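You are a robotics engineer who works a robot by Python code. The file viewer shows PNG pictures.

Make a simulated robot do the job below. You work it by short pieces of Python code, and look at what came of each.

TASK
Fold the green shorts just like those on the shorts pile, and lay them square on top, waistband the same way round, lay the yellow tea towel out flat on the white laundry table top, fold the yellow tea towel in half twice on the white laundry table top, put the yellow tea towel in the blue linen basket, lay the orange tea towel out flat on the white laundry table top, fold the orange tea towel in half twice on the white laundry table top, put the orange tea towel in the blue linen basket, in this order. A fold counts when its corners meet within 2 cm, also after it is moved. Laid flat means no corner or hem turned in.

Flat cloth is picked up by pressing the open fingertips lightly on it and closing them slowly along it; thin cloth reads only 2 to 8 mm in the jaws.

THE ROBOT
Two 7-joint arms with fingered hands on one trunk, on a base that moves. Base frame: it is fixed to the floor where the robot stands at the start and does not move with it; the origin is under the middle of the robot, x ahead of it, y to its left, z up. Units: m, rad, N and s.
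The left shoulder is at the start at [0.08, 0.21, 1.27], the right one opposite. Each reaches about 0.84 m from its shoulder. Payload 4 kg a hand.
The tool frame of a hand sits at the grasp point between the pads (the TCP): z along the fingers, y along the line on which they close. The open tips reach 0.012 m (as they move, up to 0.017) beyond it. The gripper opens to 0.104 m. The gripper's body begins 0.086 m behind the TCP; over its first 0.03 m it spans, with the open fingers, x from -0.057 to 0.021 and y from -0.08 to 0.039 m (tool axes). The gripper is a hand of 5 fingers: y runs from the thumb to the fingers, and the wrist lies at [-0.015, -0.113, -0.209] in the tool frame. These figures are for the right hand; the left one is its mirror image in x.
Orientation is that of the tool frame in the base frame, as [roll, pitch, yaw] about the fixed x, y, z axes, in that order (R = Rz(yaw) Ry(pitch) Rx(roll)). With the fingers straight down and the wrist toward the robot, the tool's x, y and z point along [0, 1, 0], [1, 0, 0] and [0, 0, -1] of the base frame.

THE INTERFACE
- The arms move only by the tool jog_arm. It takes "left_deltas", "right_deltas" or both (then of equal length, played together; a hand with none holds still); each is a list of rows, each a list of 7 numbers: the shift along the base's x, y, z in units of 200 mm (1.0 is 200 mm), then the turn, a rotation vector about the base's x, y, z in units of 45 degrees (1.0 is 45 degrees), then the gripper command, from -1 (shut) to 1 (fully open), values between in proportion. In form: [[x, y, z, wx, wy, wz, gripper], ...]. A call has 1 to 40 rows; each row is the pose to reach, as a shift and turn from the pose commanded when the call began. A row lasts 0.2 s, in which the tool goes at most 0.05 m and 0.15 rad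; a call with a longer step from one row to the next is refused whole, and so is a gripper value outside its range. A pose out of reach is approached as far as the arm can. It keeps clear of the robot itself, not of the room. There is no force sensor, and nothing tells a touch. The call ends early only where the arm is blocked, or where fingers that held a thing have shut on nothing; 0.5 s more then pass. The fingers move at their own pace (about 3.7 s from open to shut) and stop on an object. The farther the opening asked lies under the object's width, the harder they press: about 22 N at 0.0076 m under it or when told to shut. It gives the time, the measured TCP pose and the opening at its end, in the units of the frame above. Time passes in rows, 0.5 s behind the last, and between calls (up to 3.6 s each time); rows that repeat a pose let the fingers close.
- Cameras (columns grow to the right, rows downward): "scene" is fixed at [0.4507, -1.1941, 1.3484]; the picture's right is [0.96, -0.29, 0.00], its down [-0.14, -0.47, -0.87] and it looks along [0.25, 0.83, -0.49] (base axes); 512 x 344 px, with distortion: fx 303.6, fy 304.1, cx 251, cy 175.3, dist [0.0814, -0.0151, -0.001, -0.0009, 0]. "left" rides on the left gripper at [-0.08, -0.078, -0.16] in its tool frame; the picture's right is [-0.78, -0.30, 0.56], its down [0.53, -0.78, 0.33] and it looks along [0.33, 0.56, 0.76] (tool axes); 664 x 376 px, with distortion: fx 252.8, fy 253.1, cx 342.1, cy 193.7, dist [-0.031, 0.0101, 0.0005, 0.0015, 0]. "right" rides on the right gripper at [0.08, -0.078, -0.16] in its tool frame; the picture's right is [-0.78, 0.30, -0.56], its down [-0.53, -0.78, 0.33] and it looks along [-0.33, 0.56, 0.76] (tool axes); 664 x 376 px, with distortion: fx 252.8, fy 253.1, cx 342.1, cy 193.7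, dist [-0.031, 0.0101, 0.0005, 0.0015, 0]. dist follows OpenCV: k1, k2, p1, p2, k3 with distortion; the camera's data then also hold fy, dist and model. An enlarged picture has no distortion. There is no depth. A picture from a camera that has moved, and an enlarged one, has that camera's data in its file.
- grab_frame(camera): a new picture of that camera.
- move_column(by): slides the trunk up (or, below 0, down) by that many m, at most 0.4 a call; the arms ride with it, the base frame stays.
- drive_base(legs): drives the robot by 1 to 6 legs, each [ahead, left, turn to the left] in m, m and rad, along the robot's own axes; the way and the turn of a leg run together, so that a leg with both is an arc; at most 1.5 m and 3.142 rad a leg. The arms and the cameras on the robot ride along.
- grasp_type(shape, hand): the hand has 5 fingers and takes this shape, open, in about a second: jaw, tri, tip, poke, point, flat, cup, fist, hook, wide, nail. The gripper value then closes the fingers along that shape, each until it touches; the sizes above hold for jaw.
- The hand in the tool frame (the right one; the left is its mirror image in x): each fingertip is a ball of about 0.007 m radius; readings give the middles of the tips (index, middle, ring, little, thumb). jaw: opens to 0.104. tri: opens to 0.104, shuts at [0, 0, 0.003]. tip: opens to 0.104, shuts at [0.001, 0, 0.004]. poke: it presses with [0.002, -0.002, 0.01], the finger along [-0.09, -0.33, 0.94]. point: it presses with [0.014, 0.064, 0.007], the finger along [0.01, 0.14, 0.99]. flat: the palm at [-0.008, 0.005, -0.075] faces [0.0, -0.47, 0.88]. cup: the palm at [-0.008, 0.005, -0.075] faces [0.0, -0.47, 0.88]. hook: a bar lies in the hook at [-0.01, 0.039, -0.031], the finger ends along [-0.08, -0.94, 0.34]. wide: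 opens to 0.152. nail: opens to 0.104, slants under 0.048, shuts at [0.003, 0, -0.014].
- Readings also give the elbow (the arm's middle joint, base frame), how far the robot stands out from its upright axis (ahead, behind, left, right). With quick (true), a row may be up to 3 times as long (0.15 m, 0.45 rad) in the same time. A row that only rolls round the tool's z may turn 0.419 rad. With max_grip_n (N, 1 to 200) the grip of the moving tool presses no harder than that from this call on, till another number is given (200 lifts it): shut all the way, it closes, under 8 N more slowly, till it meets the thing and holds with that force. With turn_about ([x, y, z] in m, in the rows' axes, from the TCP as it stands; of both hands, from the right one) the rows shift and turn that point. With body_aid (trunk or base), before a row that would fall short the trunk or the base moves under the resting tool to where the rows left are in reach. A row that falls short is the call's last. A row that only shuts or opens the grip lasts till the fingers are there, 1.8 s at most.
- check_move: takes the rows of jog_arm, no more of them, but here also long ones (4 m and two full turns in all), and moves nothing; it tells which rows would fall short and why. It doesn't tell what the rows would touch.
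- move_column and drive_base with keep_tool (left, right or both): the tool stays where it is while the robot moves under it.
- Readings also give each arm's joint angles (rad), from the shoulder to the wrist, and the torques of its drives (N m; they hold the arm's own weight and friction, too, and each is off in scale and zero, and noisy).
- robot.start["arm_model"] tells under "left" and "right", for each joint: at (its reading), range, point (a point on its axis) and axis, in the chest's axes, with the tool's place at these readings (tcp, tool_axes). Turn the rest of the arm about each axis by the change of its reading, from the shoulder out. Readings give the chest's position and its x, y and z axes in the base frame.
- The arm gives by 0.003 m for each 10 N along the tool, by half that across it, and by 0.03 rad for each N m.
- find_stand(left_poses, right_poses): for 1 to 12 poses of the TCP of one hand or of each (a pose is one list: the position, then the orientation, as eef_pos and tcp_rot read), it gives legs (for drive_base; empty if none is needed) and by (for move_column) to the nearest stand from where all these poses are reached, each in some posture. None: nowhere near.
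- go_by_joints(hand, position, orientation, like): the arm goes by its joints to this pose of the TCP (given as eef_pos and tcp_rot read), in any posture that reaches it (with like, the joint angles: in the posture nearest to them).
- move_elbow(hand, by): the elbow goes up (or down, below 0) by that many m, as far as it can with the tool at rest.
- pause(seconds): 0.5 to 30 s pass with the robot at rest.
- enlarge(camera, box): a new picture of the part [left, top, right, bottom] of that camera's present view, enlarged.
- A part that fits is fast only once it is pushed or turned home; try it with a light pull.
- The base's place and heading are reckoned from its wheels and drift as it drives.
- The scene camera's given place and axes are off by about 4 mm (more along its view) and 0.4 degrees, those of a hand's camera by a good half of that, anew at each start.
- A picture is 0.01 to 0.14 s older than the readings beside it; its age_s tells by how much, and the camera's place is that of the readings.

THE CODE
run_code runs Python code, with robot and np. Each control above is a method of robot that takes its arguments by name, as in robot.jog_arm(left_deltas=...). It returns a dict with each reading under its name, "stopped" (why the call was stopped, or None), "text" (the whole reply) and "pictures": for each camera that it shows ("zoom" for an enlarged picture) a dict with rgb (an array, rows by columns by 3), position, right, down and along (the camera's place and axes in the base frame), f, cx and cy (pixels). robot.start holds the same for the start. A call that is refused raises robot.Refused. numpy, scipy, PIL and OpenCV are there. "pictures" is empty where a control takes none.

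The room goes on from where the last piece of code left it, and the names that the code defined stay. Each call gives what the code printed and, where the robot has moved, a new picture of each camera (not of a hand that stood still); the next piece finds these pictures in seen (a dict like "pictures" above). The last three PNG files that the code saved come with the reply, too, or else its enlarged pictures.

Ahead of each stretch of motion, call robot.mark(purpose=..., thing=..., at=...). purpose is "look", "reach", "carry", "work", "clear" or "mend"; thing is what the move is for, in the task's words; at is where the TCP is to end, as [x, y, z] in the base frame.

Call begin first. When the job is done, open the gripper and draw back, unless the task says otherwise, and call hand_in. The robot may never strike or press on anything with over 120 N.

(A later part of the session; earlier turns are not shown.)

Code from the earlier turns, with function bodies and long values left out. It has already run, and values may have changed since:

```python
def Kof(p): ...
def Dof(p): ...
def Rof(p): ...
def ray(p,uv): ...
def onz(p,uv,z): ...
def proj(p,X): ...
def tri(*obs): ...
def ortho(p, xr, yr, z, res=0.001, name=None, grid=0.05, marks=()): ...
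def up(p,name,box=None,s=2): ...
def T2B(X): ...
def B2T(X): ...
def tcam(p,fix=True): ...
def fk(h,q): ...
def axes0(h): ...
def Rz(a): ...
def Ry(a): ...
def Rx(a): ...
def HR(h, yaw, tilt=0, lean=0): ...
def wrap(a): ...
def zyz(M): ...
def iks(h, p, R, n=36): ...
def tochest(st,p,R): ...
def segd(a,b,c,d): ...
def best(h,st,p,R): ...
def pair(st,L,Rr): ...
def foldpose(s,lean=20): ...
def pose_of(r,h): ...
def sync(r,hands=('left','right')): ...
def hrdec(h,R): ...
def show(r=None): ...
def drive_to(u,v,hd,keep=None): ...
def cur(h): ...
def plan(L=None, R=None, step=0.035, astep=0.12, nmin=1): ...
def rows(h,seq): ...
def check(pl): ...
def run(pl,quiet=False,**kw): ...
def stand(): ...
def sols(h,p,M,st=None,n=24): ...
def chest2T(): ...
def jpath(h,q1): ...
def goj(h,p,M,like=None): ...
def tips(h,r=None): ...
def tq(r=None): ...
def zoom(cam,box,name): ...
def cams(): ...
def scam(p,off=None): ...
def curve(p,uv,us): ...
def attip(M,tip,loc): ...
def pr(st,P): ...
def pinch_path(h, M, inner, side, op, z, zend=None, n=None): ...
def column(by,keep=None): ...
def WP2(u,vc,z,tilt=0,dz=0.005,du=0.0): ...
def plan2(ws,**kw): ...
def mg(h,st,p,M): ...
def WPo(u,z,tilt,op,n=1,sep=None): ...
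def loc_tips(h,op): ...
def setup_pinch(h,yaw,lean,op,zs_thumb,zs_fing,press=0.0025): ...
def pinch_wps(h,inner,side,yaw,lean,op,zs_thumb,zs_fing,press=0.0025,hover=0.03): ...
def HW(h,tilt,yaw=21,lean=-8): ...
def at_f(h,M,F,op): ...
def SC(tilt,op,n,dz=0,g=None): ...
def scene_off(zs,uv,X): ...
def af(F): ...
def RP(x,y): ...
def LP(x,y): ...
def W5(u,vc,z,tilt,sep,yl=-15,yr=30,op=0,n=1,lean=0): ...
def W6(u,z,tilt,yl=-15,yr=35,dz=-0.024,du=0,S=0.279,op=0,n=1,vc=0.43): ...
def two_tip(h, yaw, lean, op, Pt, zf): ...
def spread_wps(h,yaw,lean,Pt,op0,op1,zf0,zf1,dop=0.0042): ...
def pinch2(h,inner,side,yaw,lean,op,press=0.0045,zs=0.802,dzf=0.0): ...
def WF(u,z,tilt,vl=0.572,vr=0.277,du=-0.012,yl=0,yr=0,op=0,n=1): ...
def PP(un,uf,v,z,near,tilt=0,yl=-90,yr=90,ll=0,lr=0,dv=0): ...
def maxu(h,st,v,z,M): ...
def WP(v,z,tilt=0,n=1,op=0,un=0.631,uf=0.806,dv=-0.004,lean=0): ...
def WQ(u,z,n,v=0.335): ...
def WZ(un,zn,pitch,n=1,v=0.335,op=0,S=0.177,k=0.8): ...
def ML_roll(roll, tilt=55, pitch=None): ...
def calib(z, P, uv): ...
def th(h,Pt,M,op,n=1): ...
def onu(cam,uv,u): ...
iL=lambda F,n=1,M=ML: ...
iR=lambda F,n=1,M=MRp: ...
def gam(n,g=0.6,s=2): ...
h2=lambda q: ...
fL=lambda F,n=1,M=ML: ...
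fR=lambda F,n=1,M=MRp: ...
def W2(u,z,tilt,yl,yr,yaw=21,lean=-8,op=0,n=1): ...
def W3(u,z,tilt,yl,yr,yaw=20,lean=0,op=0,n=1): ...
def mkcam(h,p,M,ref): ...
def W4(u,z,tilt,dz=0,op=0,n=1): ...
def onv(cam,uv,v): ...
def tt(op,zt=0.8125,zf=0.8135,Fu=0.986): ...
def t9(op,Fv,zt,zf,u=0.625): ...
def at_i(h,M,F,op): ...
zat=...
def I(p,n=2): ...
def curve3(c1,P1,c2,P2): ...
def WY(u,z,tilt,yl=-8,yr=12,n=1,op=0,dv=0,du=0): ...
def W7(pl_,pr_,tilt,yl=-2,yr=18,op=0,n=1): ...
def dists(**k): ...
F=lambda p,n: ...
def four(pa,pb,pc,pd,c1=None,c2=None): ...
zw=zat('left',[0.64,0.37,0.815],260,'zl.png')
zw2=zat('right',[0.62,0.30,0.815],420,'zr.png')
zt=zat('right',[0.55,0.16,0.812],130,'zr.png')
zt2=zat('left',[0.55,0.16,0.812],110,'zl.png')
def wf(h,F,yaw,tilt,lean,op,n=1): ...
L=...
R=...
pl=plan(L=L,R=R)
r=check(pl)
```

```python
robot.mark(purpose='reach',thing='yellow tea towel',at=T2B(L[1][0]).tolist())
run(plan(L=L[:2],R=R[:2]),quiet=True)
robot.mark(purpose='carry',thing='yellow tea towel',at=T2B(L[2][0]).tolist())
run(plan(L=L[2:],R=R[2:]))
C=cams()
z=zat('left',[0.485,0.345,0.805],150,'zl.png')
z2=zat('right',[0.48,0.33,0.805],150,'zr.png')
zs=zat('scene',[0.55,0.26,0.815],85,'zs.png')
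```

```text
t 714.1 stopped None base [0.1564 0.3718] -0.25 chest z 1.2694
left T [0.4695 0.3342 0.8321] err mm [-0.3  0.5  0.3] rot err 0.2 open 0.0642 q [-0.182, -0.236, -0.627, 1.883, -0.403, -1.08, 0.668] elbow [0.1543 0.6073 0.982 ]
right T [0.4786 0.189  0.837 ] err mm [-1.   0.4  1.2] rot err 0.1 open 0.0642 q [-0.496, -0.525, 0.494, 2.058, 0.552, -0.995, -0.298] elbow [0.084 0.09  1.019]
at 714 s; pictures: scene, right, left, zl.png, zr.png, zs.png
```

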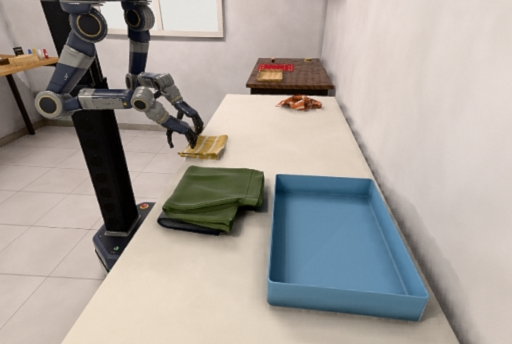

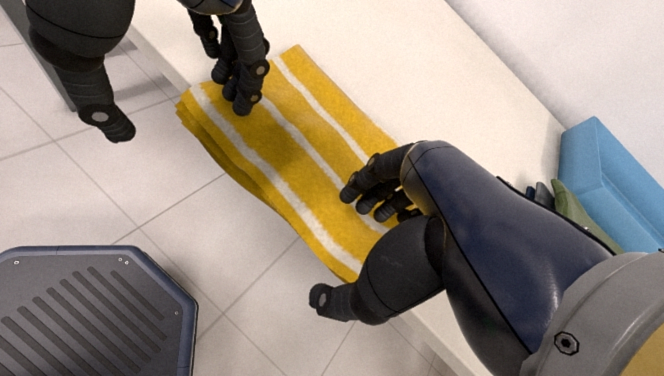

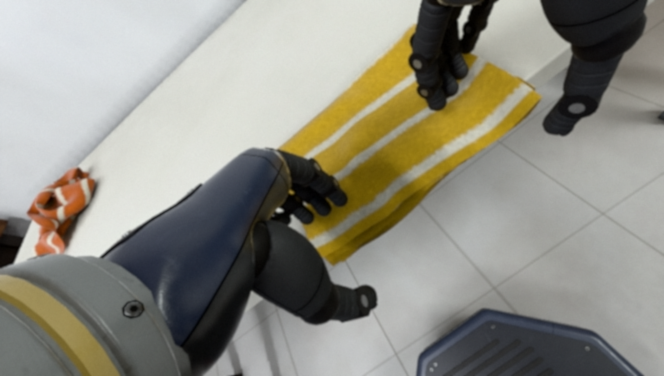

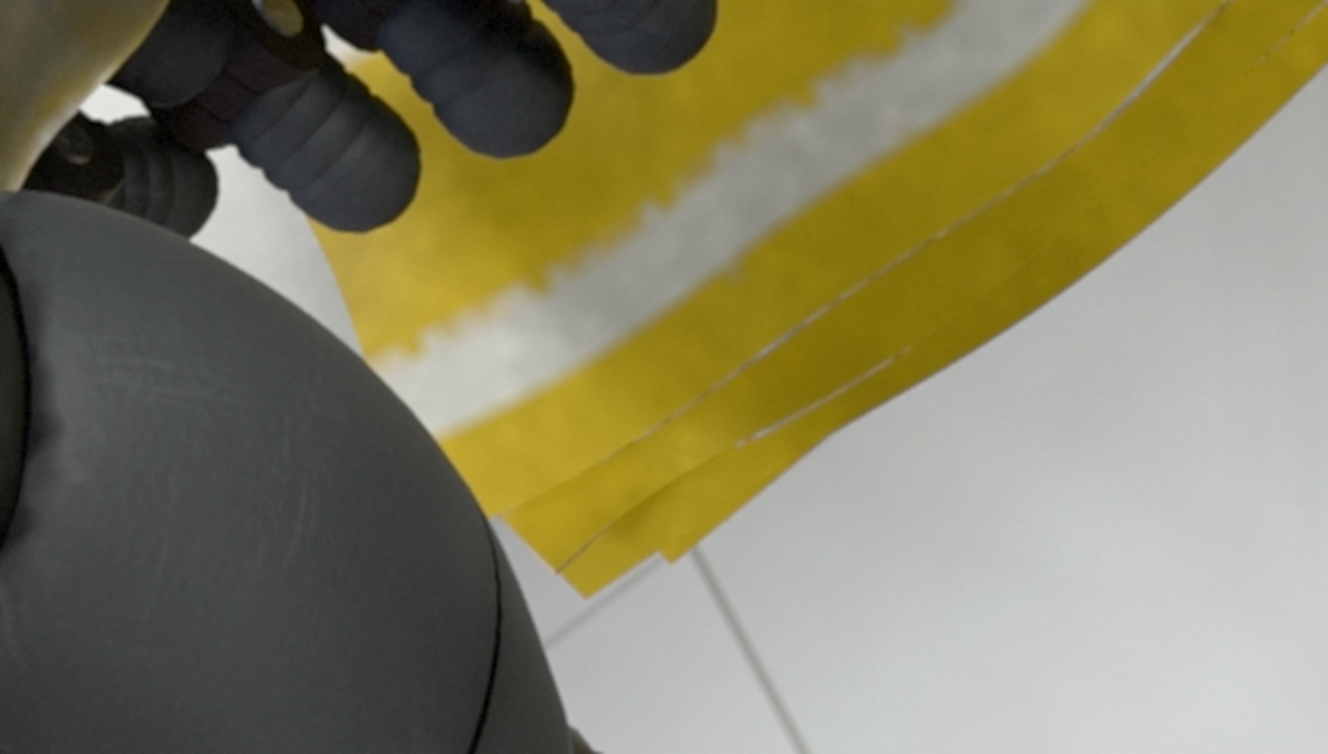

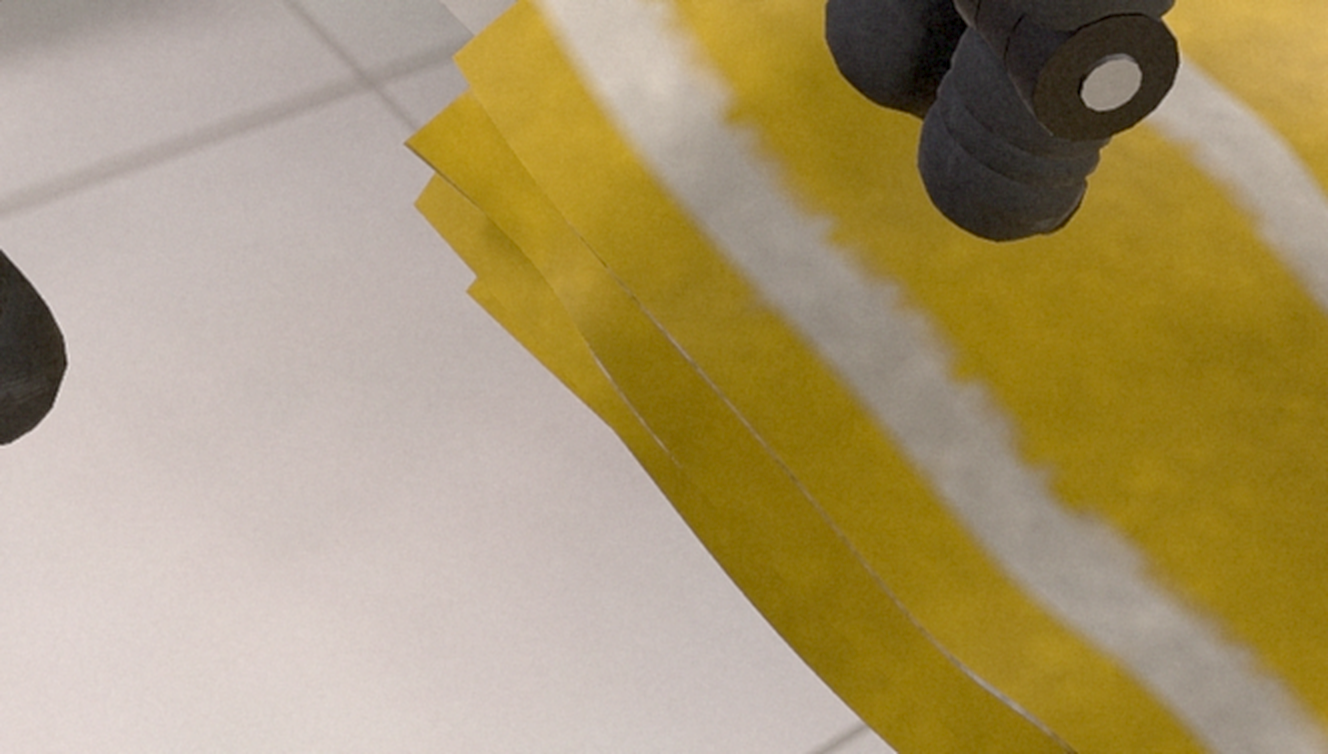

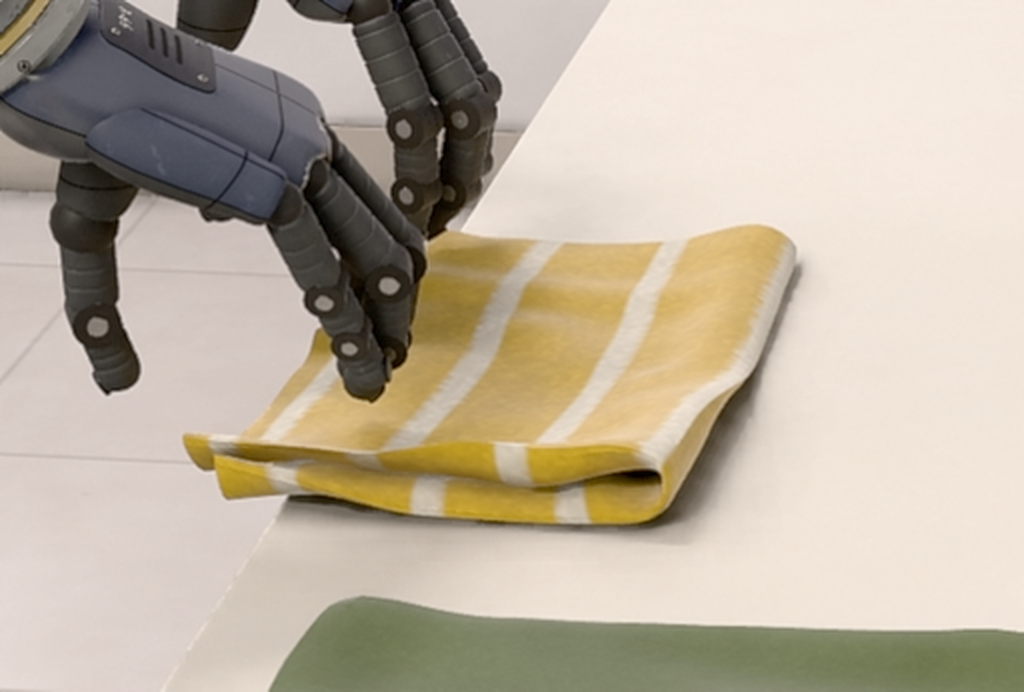

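```python
four(((416,204),(587,598)),((468,290),(671,562)),((454,57),(488,519)),((404,144),(556,573)))
zt=zat('right',[0.47,0.16,0.812],130,'zr.png')
zt2=zat('left',[0.47,0.16,0.812],110,'zl.png')
```

```text
A [0.4807 0.3685 0.7893] 0.001
B [0.479  0.3593 0.7869] 0.0009
C [0.4848 0.3667 0.8099] 0.0014
D [0.4784 0.3654 0.803 ] 0.0009
{'AB': (0.97, 0.94), 'AC': (2.11, 0.45), 'AD': (1.43, 0.39), 'BC': (2.49, 0.94), 'BD': (1.73, 0.61), 'CD': (0.95, 0.66)}
at 714 s; pictures: zr.png, zl.png
```

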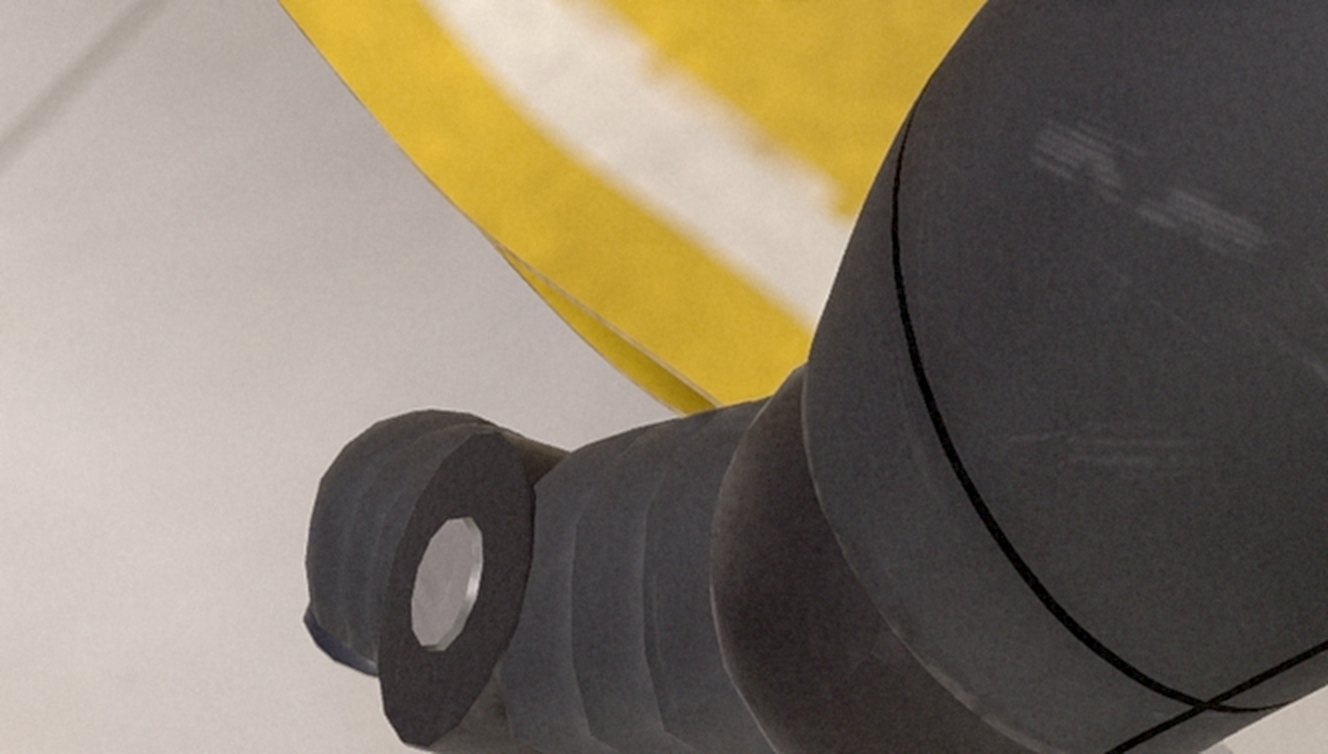

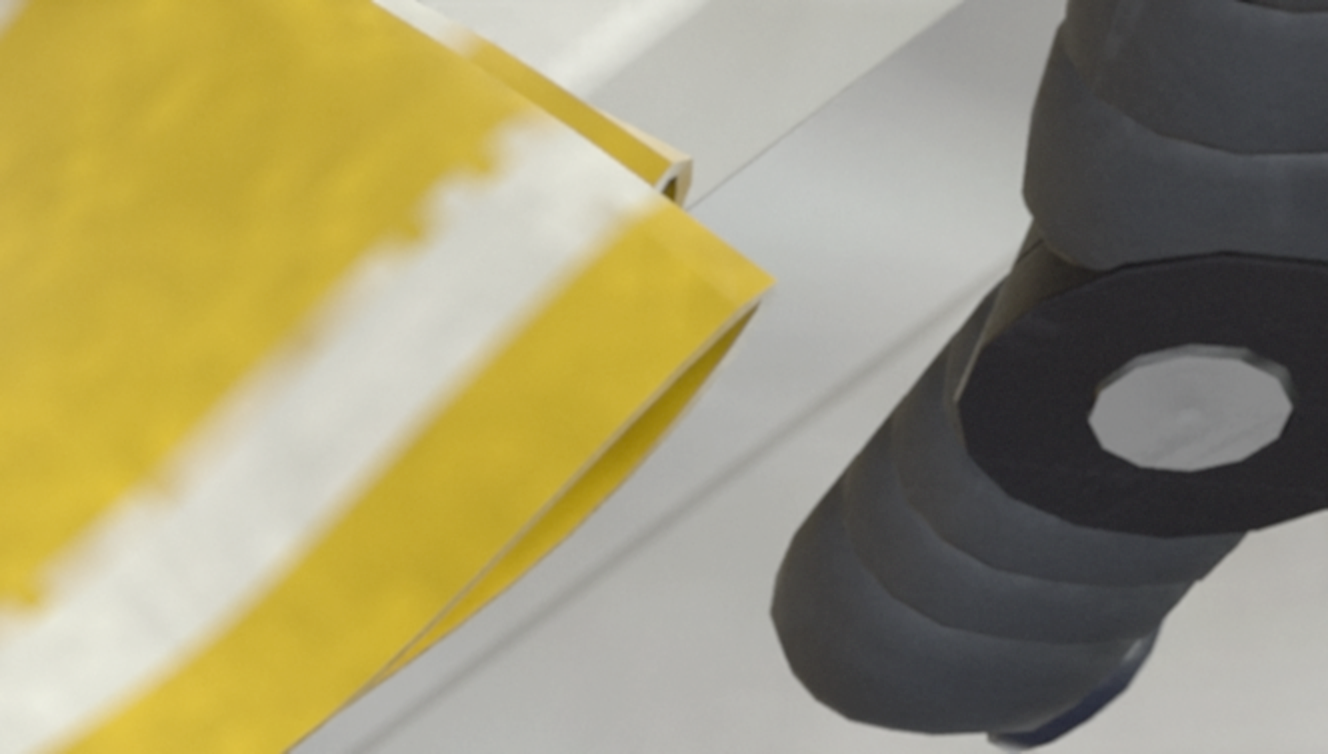

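```python
vl,vr=0.339,0.186
L=[th('left',[0.432,vl+0.002,0.79],HR('left',-8,28,-3),0.066,4),th('left',[0.458,vl,0.760],HR('left',-2,55,0),0.066,4),th('left',[0.489,vl,0.766],HR('left',-2,55,0),0.058,3)]
R=[th('right',[0.436,vr-0.008,0.795],HR('right',20,28,-3),0.066,4),th('right',[0.458,vr-0.006,0.765],HR('right',22,55,0),0.066,4),th('right',[0.489,vr,0.770],HR('right',22,55,0),0.058,3)]
L2=[th('left',[0.490,vl,0.785],HR('left',1,48,0),0.033,5),th('left',[0.491,vl,0.799],HR('left',6,36,0),0.018,4),th('left',[0.494,vl,0.810],HR('left',11,22,0),0.0135,3),th('left',[0.498,vl,0.818],HR('left',15,12,0),0.0125,2),th('left',[0.502,vl,0.820],HR('left',15,12,0),0.0,3)]
R2=[th('right',[0.489,vr,0.788],HR('right',22,55,0),0.035,5),th('right',[0.489,vr,0.802],HR('right',22,55,0),0.017,4),th('right',[0.490,vr,0.807],HR('right',22,55,0),0.003,3),th('right',[0.490,vr,0.809],HR('right',22,55,0),0.0,2),th('right',[0.491,vr,0.810],HR('right',22,55,0),0.0,3)]
pl=plan(L=L+L2,R=R+R2); r=check(pl); print(r['text'][:100], len(pl['left']))
for w in L+L2: print((w[0]+w[1]@loc_tips('left',w[2])[1]).round(4),(w[0]+w[1]@loc_tips('left',w[2])[0]).round(4))
```

```text
30 rows: every row is in reach
left fingertips at the last pose, as now bent (base frame): [[0.638, 0.11, 0.829], [0.641, 0.127, 0.829], [0.642, 0.143, 0.833], [0.644, 0.158, 0.845], [0.561, 0.126, 0.813]]
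right fingertips at the last pose, as now bent (base frame): [[0.552, -0.009, 0.848], [0.552, -0.026, 0.848], [0.549, -0.043, 0.851], [0.54, -0.057, 0.86], [0.506, -0.015, 0.784]]
every row is in reach
left fingertips at the last pose, as now bent (base frame): [[0.638, 0.11, 0.8 30
[0.5052 0.3412 0.8262] [0.5023 0.325  0.8273]
[0.506  0.3478 0.8255] [0.5051 0.3314 0.8257]
[0.5324 0.348  0.8249] [0.5315 0.3315 0.8252]
[0.523  0.3501 0.8197] [0.523  0.3336 0.8199]
[0.5173 0.3523 0.8172] [0.5188 0.3359 0.8175]
[0.5185 0.3545 0.8193] [0.5215 0.3382 0.8197]
[0.5216 0.3562 0.8223] [0.5258 0.3402 0.8226]
[0.5138 0.353  0.8217] [0.5179 0.3371 0.822 ]
at 714 s; pictures: scene
```

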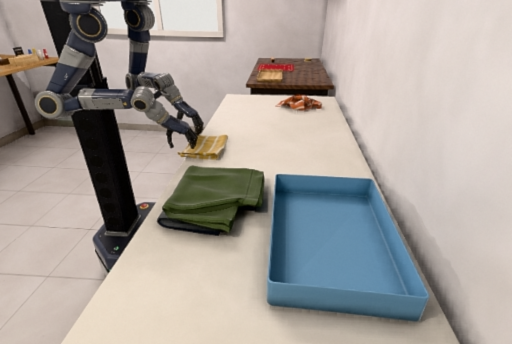

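```python
robot.mark(purpose='reach',thing='yellow tea towel',at=T2B(L2[-1][0]).tolist())
run(plan(L=L+L2[:2],R=R+R2[:2]))
C=cams()
z=zat('left',[0.485,0.345,0.805],170,'zl.png')
z2=zat('right',[0.48,0.34,0.805],130,'zr.png')
zs=zat('scene',[0.52,0.26,0.815],70,'zs.png')
```

```text
t 719.0 stopped None base [0.1564 0.3718] -0.25 chest z 1.2696
left T [0.5023 0.3402 0.8114] err mm [-0.2  0.   0.4] rot err 0.2 open 0.0205 q [-0.101, -0.187, -1.044, 1.384, -1.518, -1.234, 1.773] elbow [0.173  0.6042 0.977 ]
right T [0.4939 0.1888 0.8178] err mm [-1.4  0.2  1. ] rot err 0.1 open 0.0189 q [-1.22, -0.812, 0.243, 1.401, 0.792, 1.038, -0.281] elbow [ 0.1503 -0.0546  1.077 ]
at 720 s; pictures: scene, right, left, zl.png, zr.png, zs.png
```

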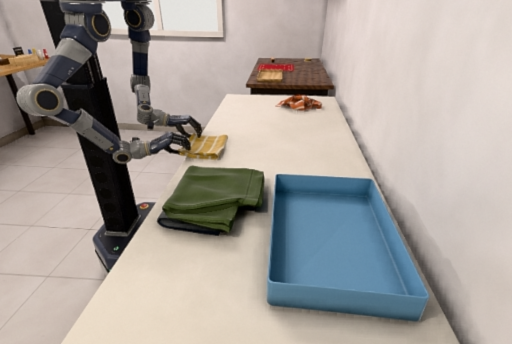

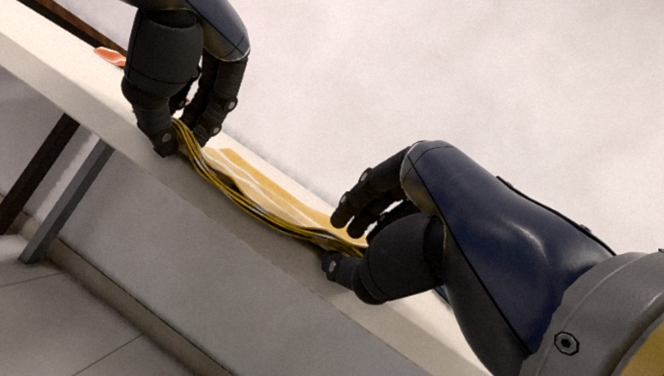

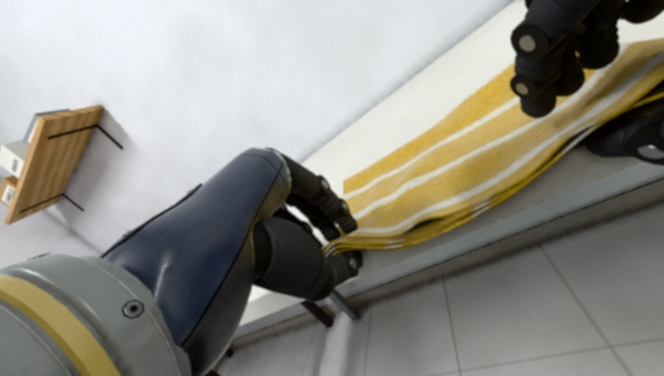

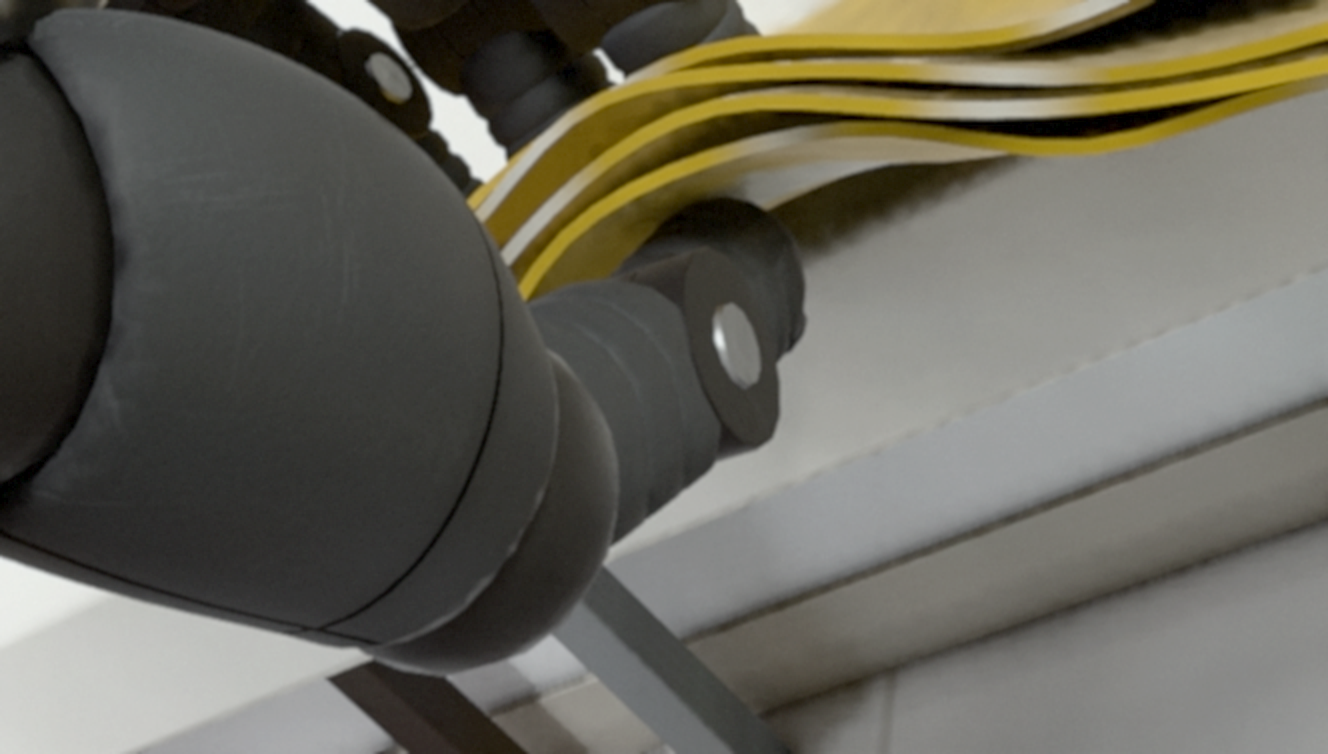

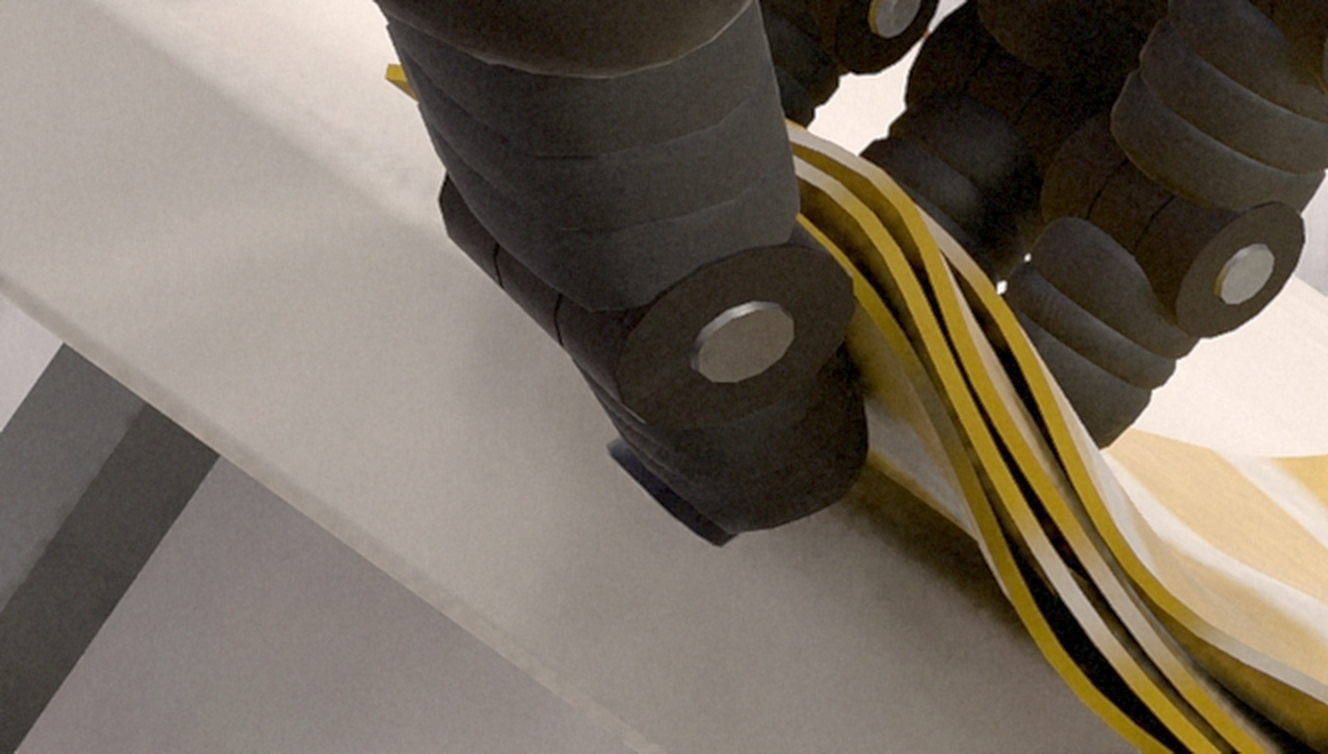

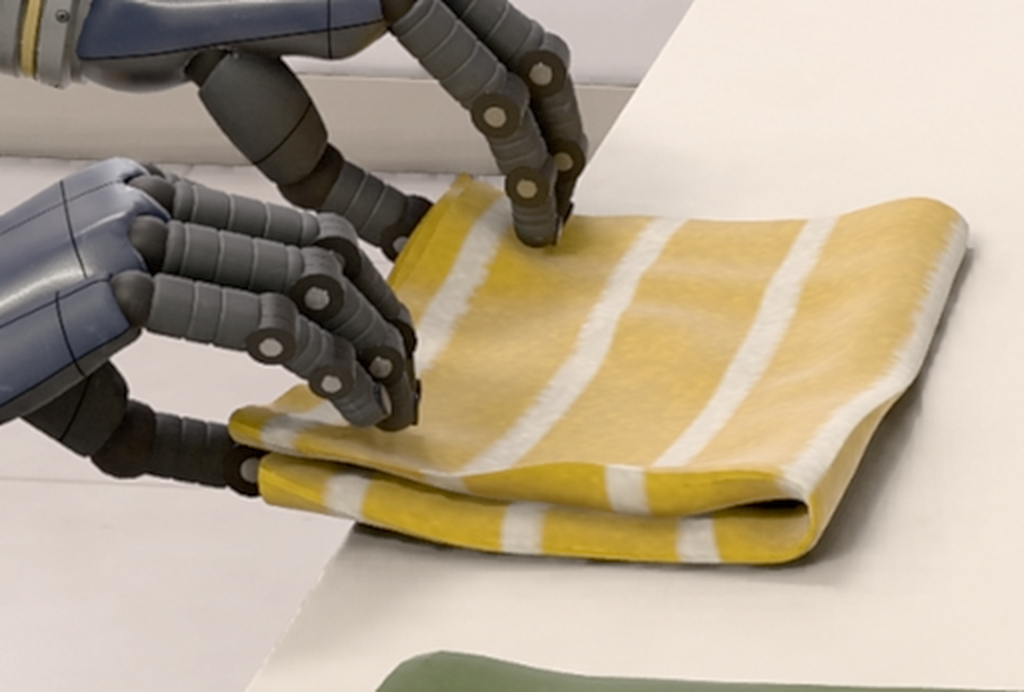

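```python
run(plan(L=L2[2:],R=R2[2:]),max_grip_n=12)
pL=cur('left')[0]; pR=cur('right')[0]; print(pL,pR,np.linalg.norm(pL-pR))
C=cams()
z=zat('left',[0.495,0.345,0.82],170,'zl.png')
z2=zat('right',[0.495,0.34,0.82],130,'zr.png')
zs=zat('scene',[0.52,0.26,0.815],70,'zs.png')
```

```text
t 722.6 stopped None base [0.1564 0.3718] -0.25 chest z 1.2696
left T [0.5088 0.3409 0.8249] err mm [0.3 0.1 0.5] rot err 0.2 open 0.0094 q [-0.016, 0.091, -1.21, 1.592, -0.768, -1.546, 1.484] elbow [0.2564 0.5987 0.97  ]
right T [0.4914 0.1871 0.8187] err mm [-1.4  0.4  0.9] rot err 0.1 open 0.0074 q [-1.215, -0.819, 0.237, 1.407, 0.789, 1.042, -0.279] elbow [ 0.1485 -0.0554  1.079 ]
[0.5085 0.3407 0.8244] [0.4928 0.1867 0.8178] 0.1549611300862009
at 723 s; pictures: scene, right, left, zl.png, zr.png, zs.png
```

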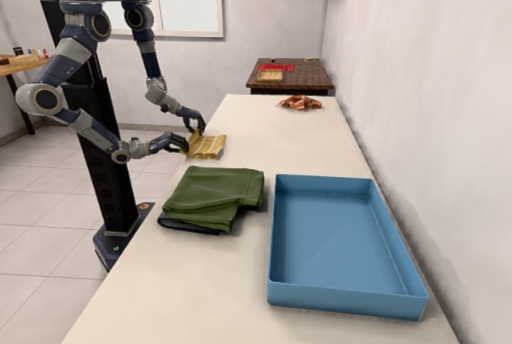

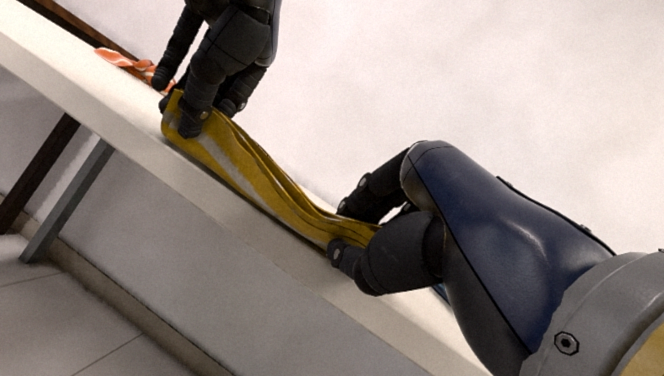

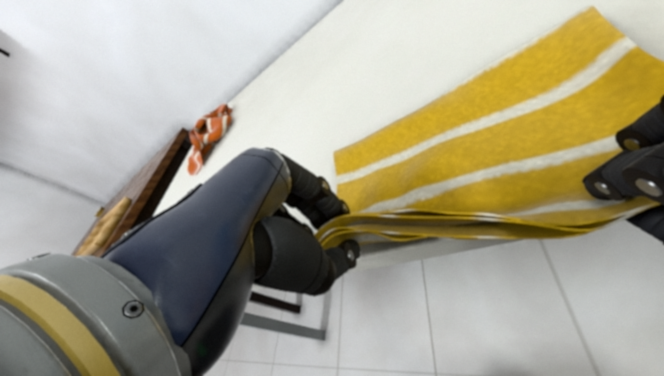

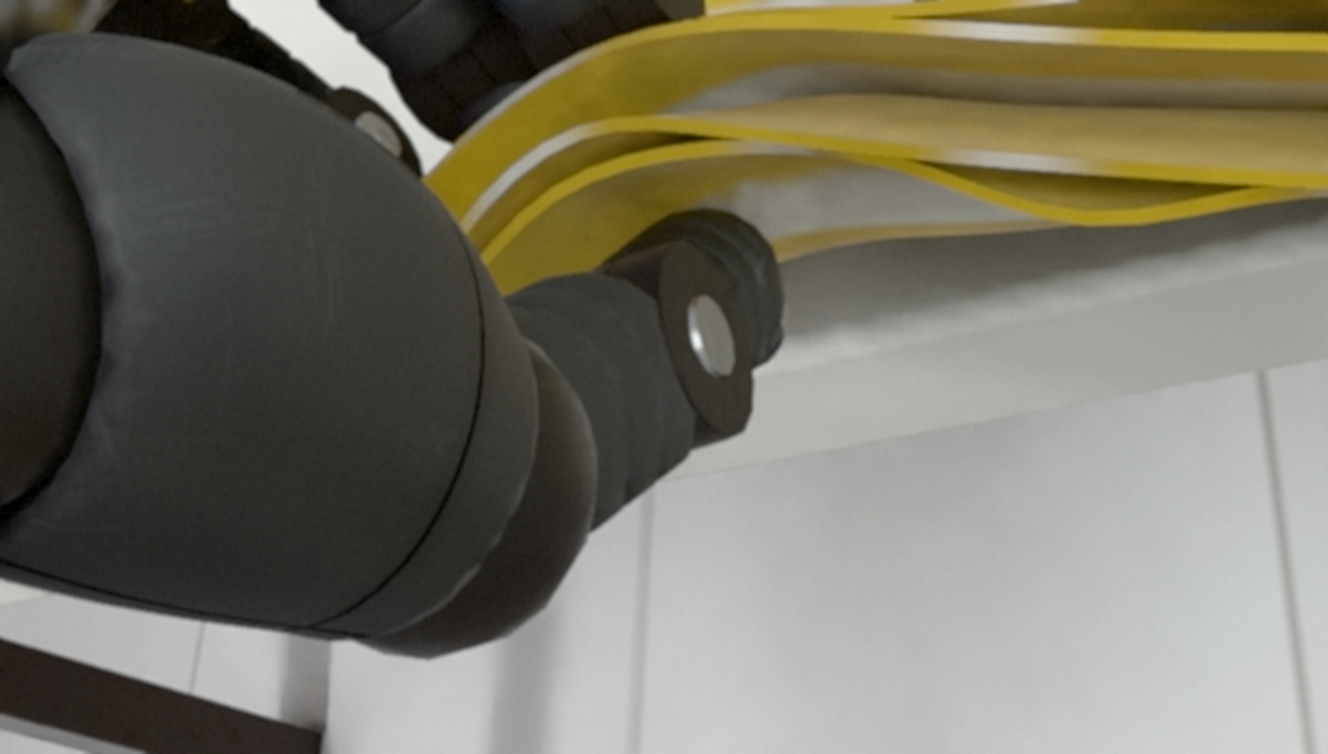

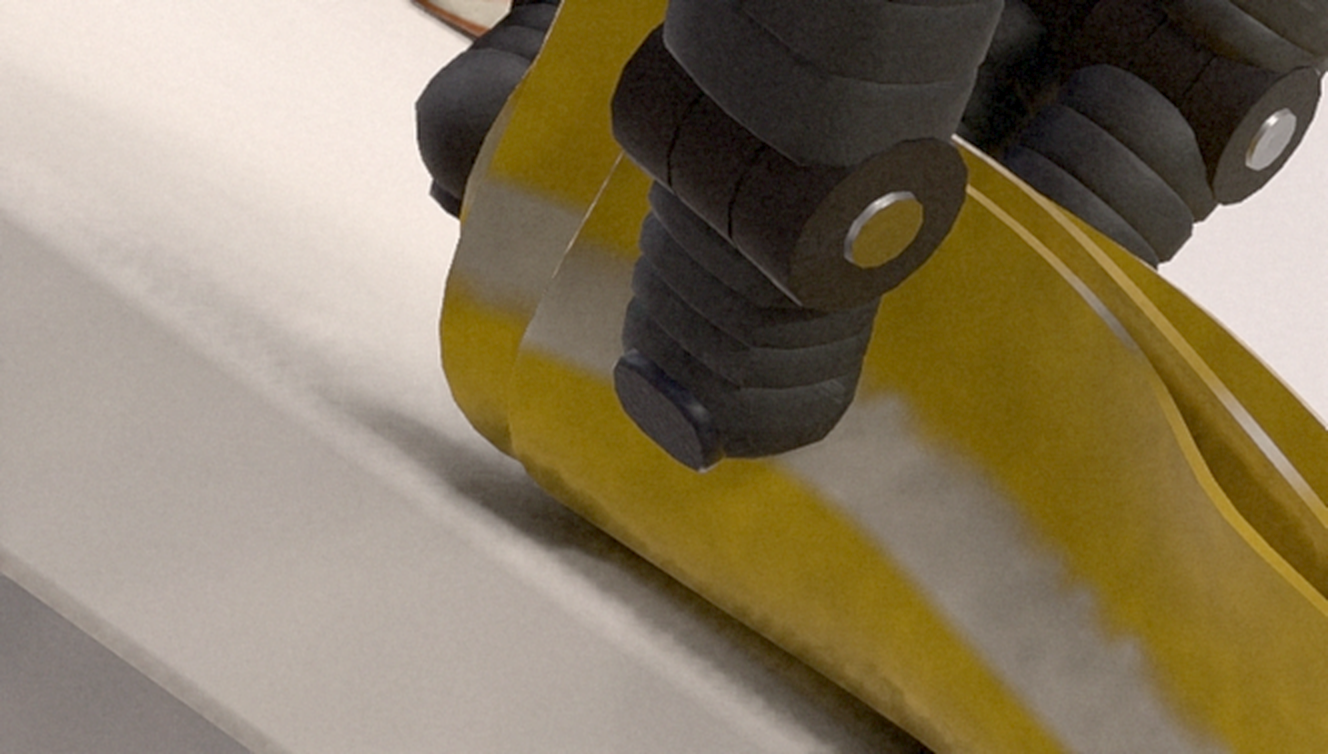

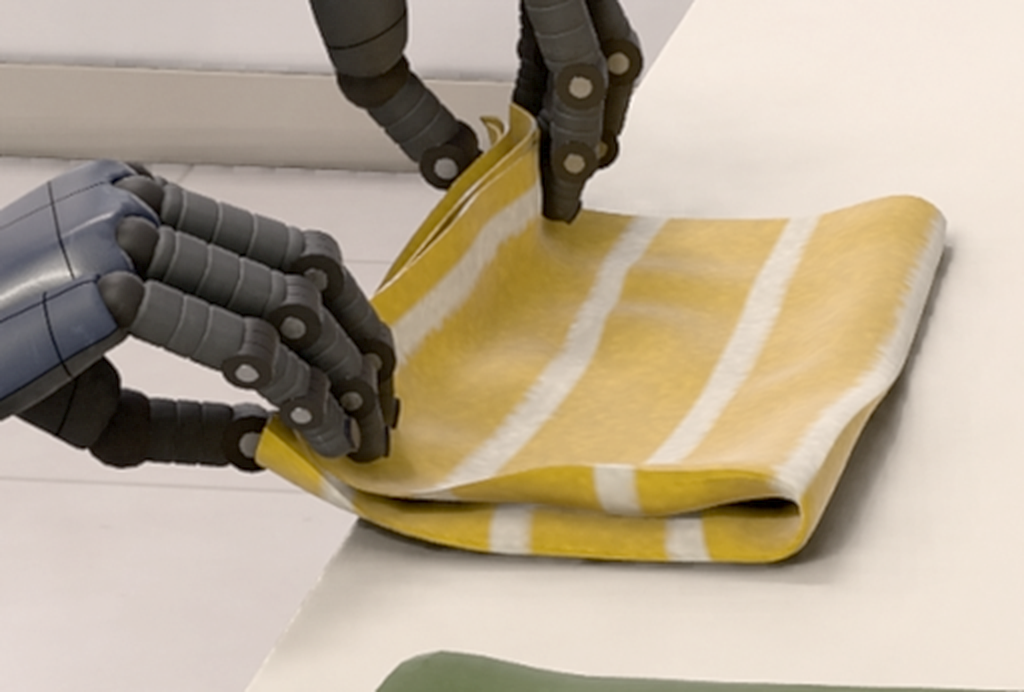

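```python
poses=[((1.115,0.97),40),((1.05,0.88),32),((0.975,0.823),22),((0.95,0.82),12),((0.98,0.8085),5)]
for st in [(0.40,-0.235,-5,1.27),(0.36,-0.235,-3,1.27),(0.40,-0.235,-5,1.22),(0.36,-0.235,-3,1.22),(0.32,-0.235,0,1.22)]:
    print(st,[ (np.round(mg('left',st,np.array([u,-0.19,zz]),HR('left',-15,t,0)),2),np.round(mg('right',st,np.array([u,-0.343,zz]),HR('right',15,t,0)),2)) for (u,zz),t in poses])
```

```text
(0.4, -0.235, -5, 1.27) [(np.float64(0.71), np.float64(0.76)), (np.float64(0.7), np.float64(0.77)), (np.float64(0.56), np.float64(0.63)), (np.float64(0.59), np.float64(0.65)), (np.float64(0.73), np.float64(0.78))]
(0.36, -0.235, -3, 1.27) [(np.float64(0.78), np.float64(0.81)), (np.float64(0.81), np.float64(0.7)), (np.float64(0.69), np.float64(0.71)), (np.float64(0.71), np.float64(0.73)), (np.float64(0.83), np.float64(0.86))]
(0.4, -0.235, -5, 1.22) [(np.float64(0.76), np.float64(0.8)), (np.float64(0.62), np.float64(0.8)), (np.float64(0.6), np.float64(0.66)), (np.float64(0.65), np.float64(0.7)), (np.float64(0.77), np.float64(0.81))]
(0.36, -0.235, -3, 1.22) [(np.float64(0.82), np.float64(0.83)), (np.float64(0.7), np.float64(0.72)), (np.float64(0.71), np.float64(0.74)), (np.float64(0.75), np.float64(0.77)), (np.float64(0.86), np.float64(0.74))]
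(0.32, -0.235, 0, 1.22) [(np.float64(0.74), np.float64(0.79)), (np.float64(0.9), np.float64(0.77)), (np.float64(0.82), np.float64(0.67)), (np.float64(0.85), np.float64(0.69)), (np.float64(0.89), np.float64(0.78))]
at 723 s; pictures: none, as the robot has not moved
```

```python
L=[([0.535,0.340,0.88],HR('left',8,24,0),0,3),([0.595,0.340,0.98],HR('left',-4,38,0),0,5),([0.62,0.340,1.075],HR('left',-12,45,0),0,4)]
R=[([0.527,0.187,0.876],HR('right',20,50,0),0,3),([0.595,0.187,0.98],HR('right',18,46,0),0,5),([0.62,0.187,1.075],HR('right',16,45,0),0,4)]
pl=plan(L=L,R=R); r=check(pl)
if 'every row' in r['text']:
    robot.mark(purpose='carry',thing='yellow tea towel',at=T2B([0.97,-0.19,0.823]).tolist())
    run(pl)
    C=cams()
    z=zat('left',[0.62,0.29,1.03],420,'zl.png')
    z2=zat('right',[0.62,0.33,1.06],200,'zr.png')
    zs=zat('scene',[0.62,0.26,1.0],100,'zs.png')
```

```text
12 rows: every row is in reach
left fingertips at the last pose, as now bent (base frame): [[0.707, 0.067, 1.081], [0.718, 0.079, 1.081], [0.723, 0.098, 1.08], [0.725, 0.113, 1.09], [0.699, 0.079, 1.07]]
right fingertips at the last pose, as now bent (base frame): [[0.655, -0.058, 1.081], [0.653, -0.075, 1.08], [0.646, -0.092, 1.079], [0.636, -0.105, 1.09], [0.64, -0.063, 1.07]]
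t 726.1 stopped None base [0.1564 0.3718] -0.25 chest z 1.2691
left T [0.6204 0.34   1.0747] err mm [ 0.4  0.  -0.3] rot err 0.2 open 0.0085 q [0.127, 0.089, -0.995, 2.068, -0.817, -0.956, 0.742] elbow [0.2497 0.5992 0.969 ]
right T [0.6198 0.1886 1.0753] err mm [-0.2  1.6  0.3] rot err 0.4 open 0.0071 q [-0.557, -0.269, 0.728, 2.272, 0.742, -0.707, -0.473] elbow [0.1476 0.1218 0.984 ]
at 727 s; pictures: scene, right, left, zl.png, zr.png, zs.png
```

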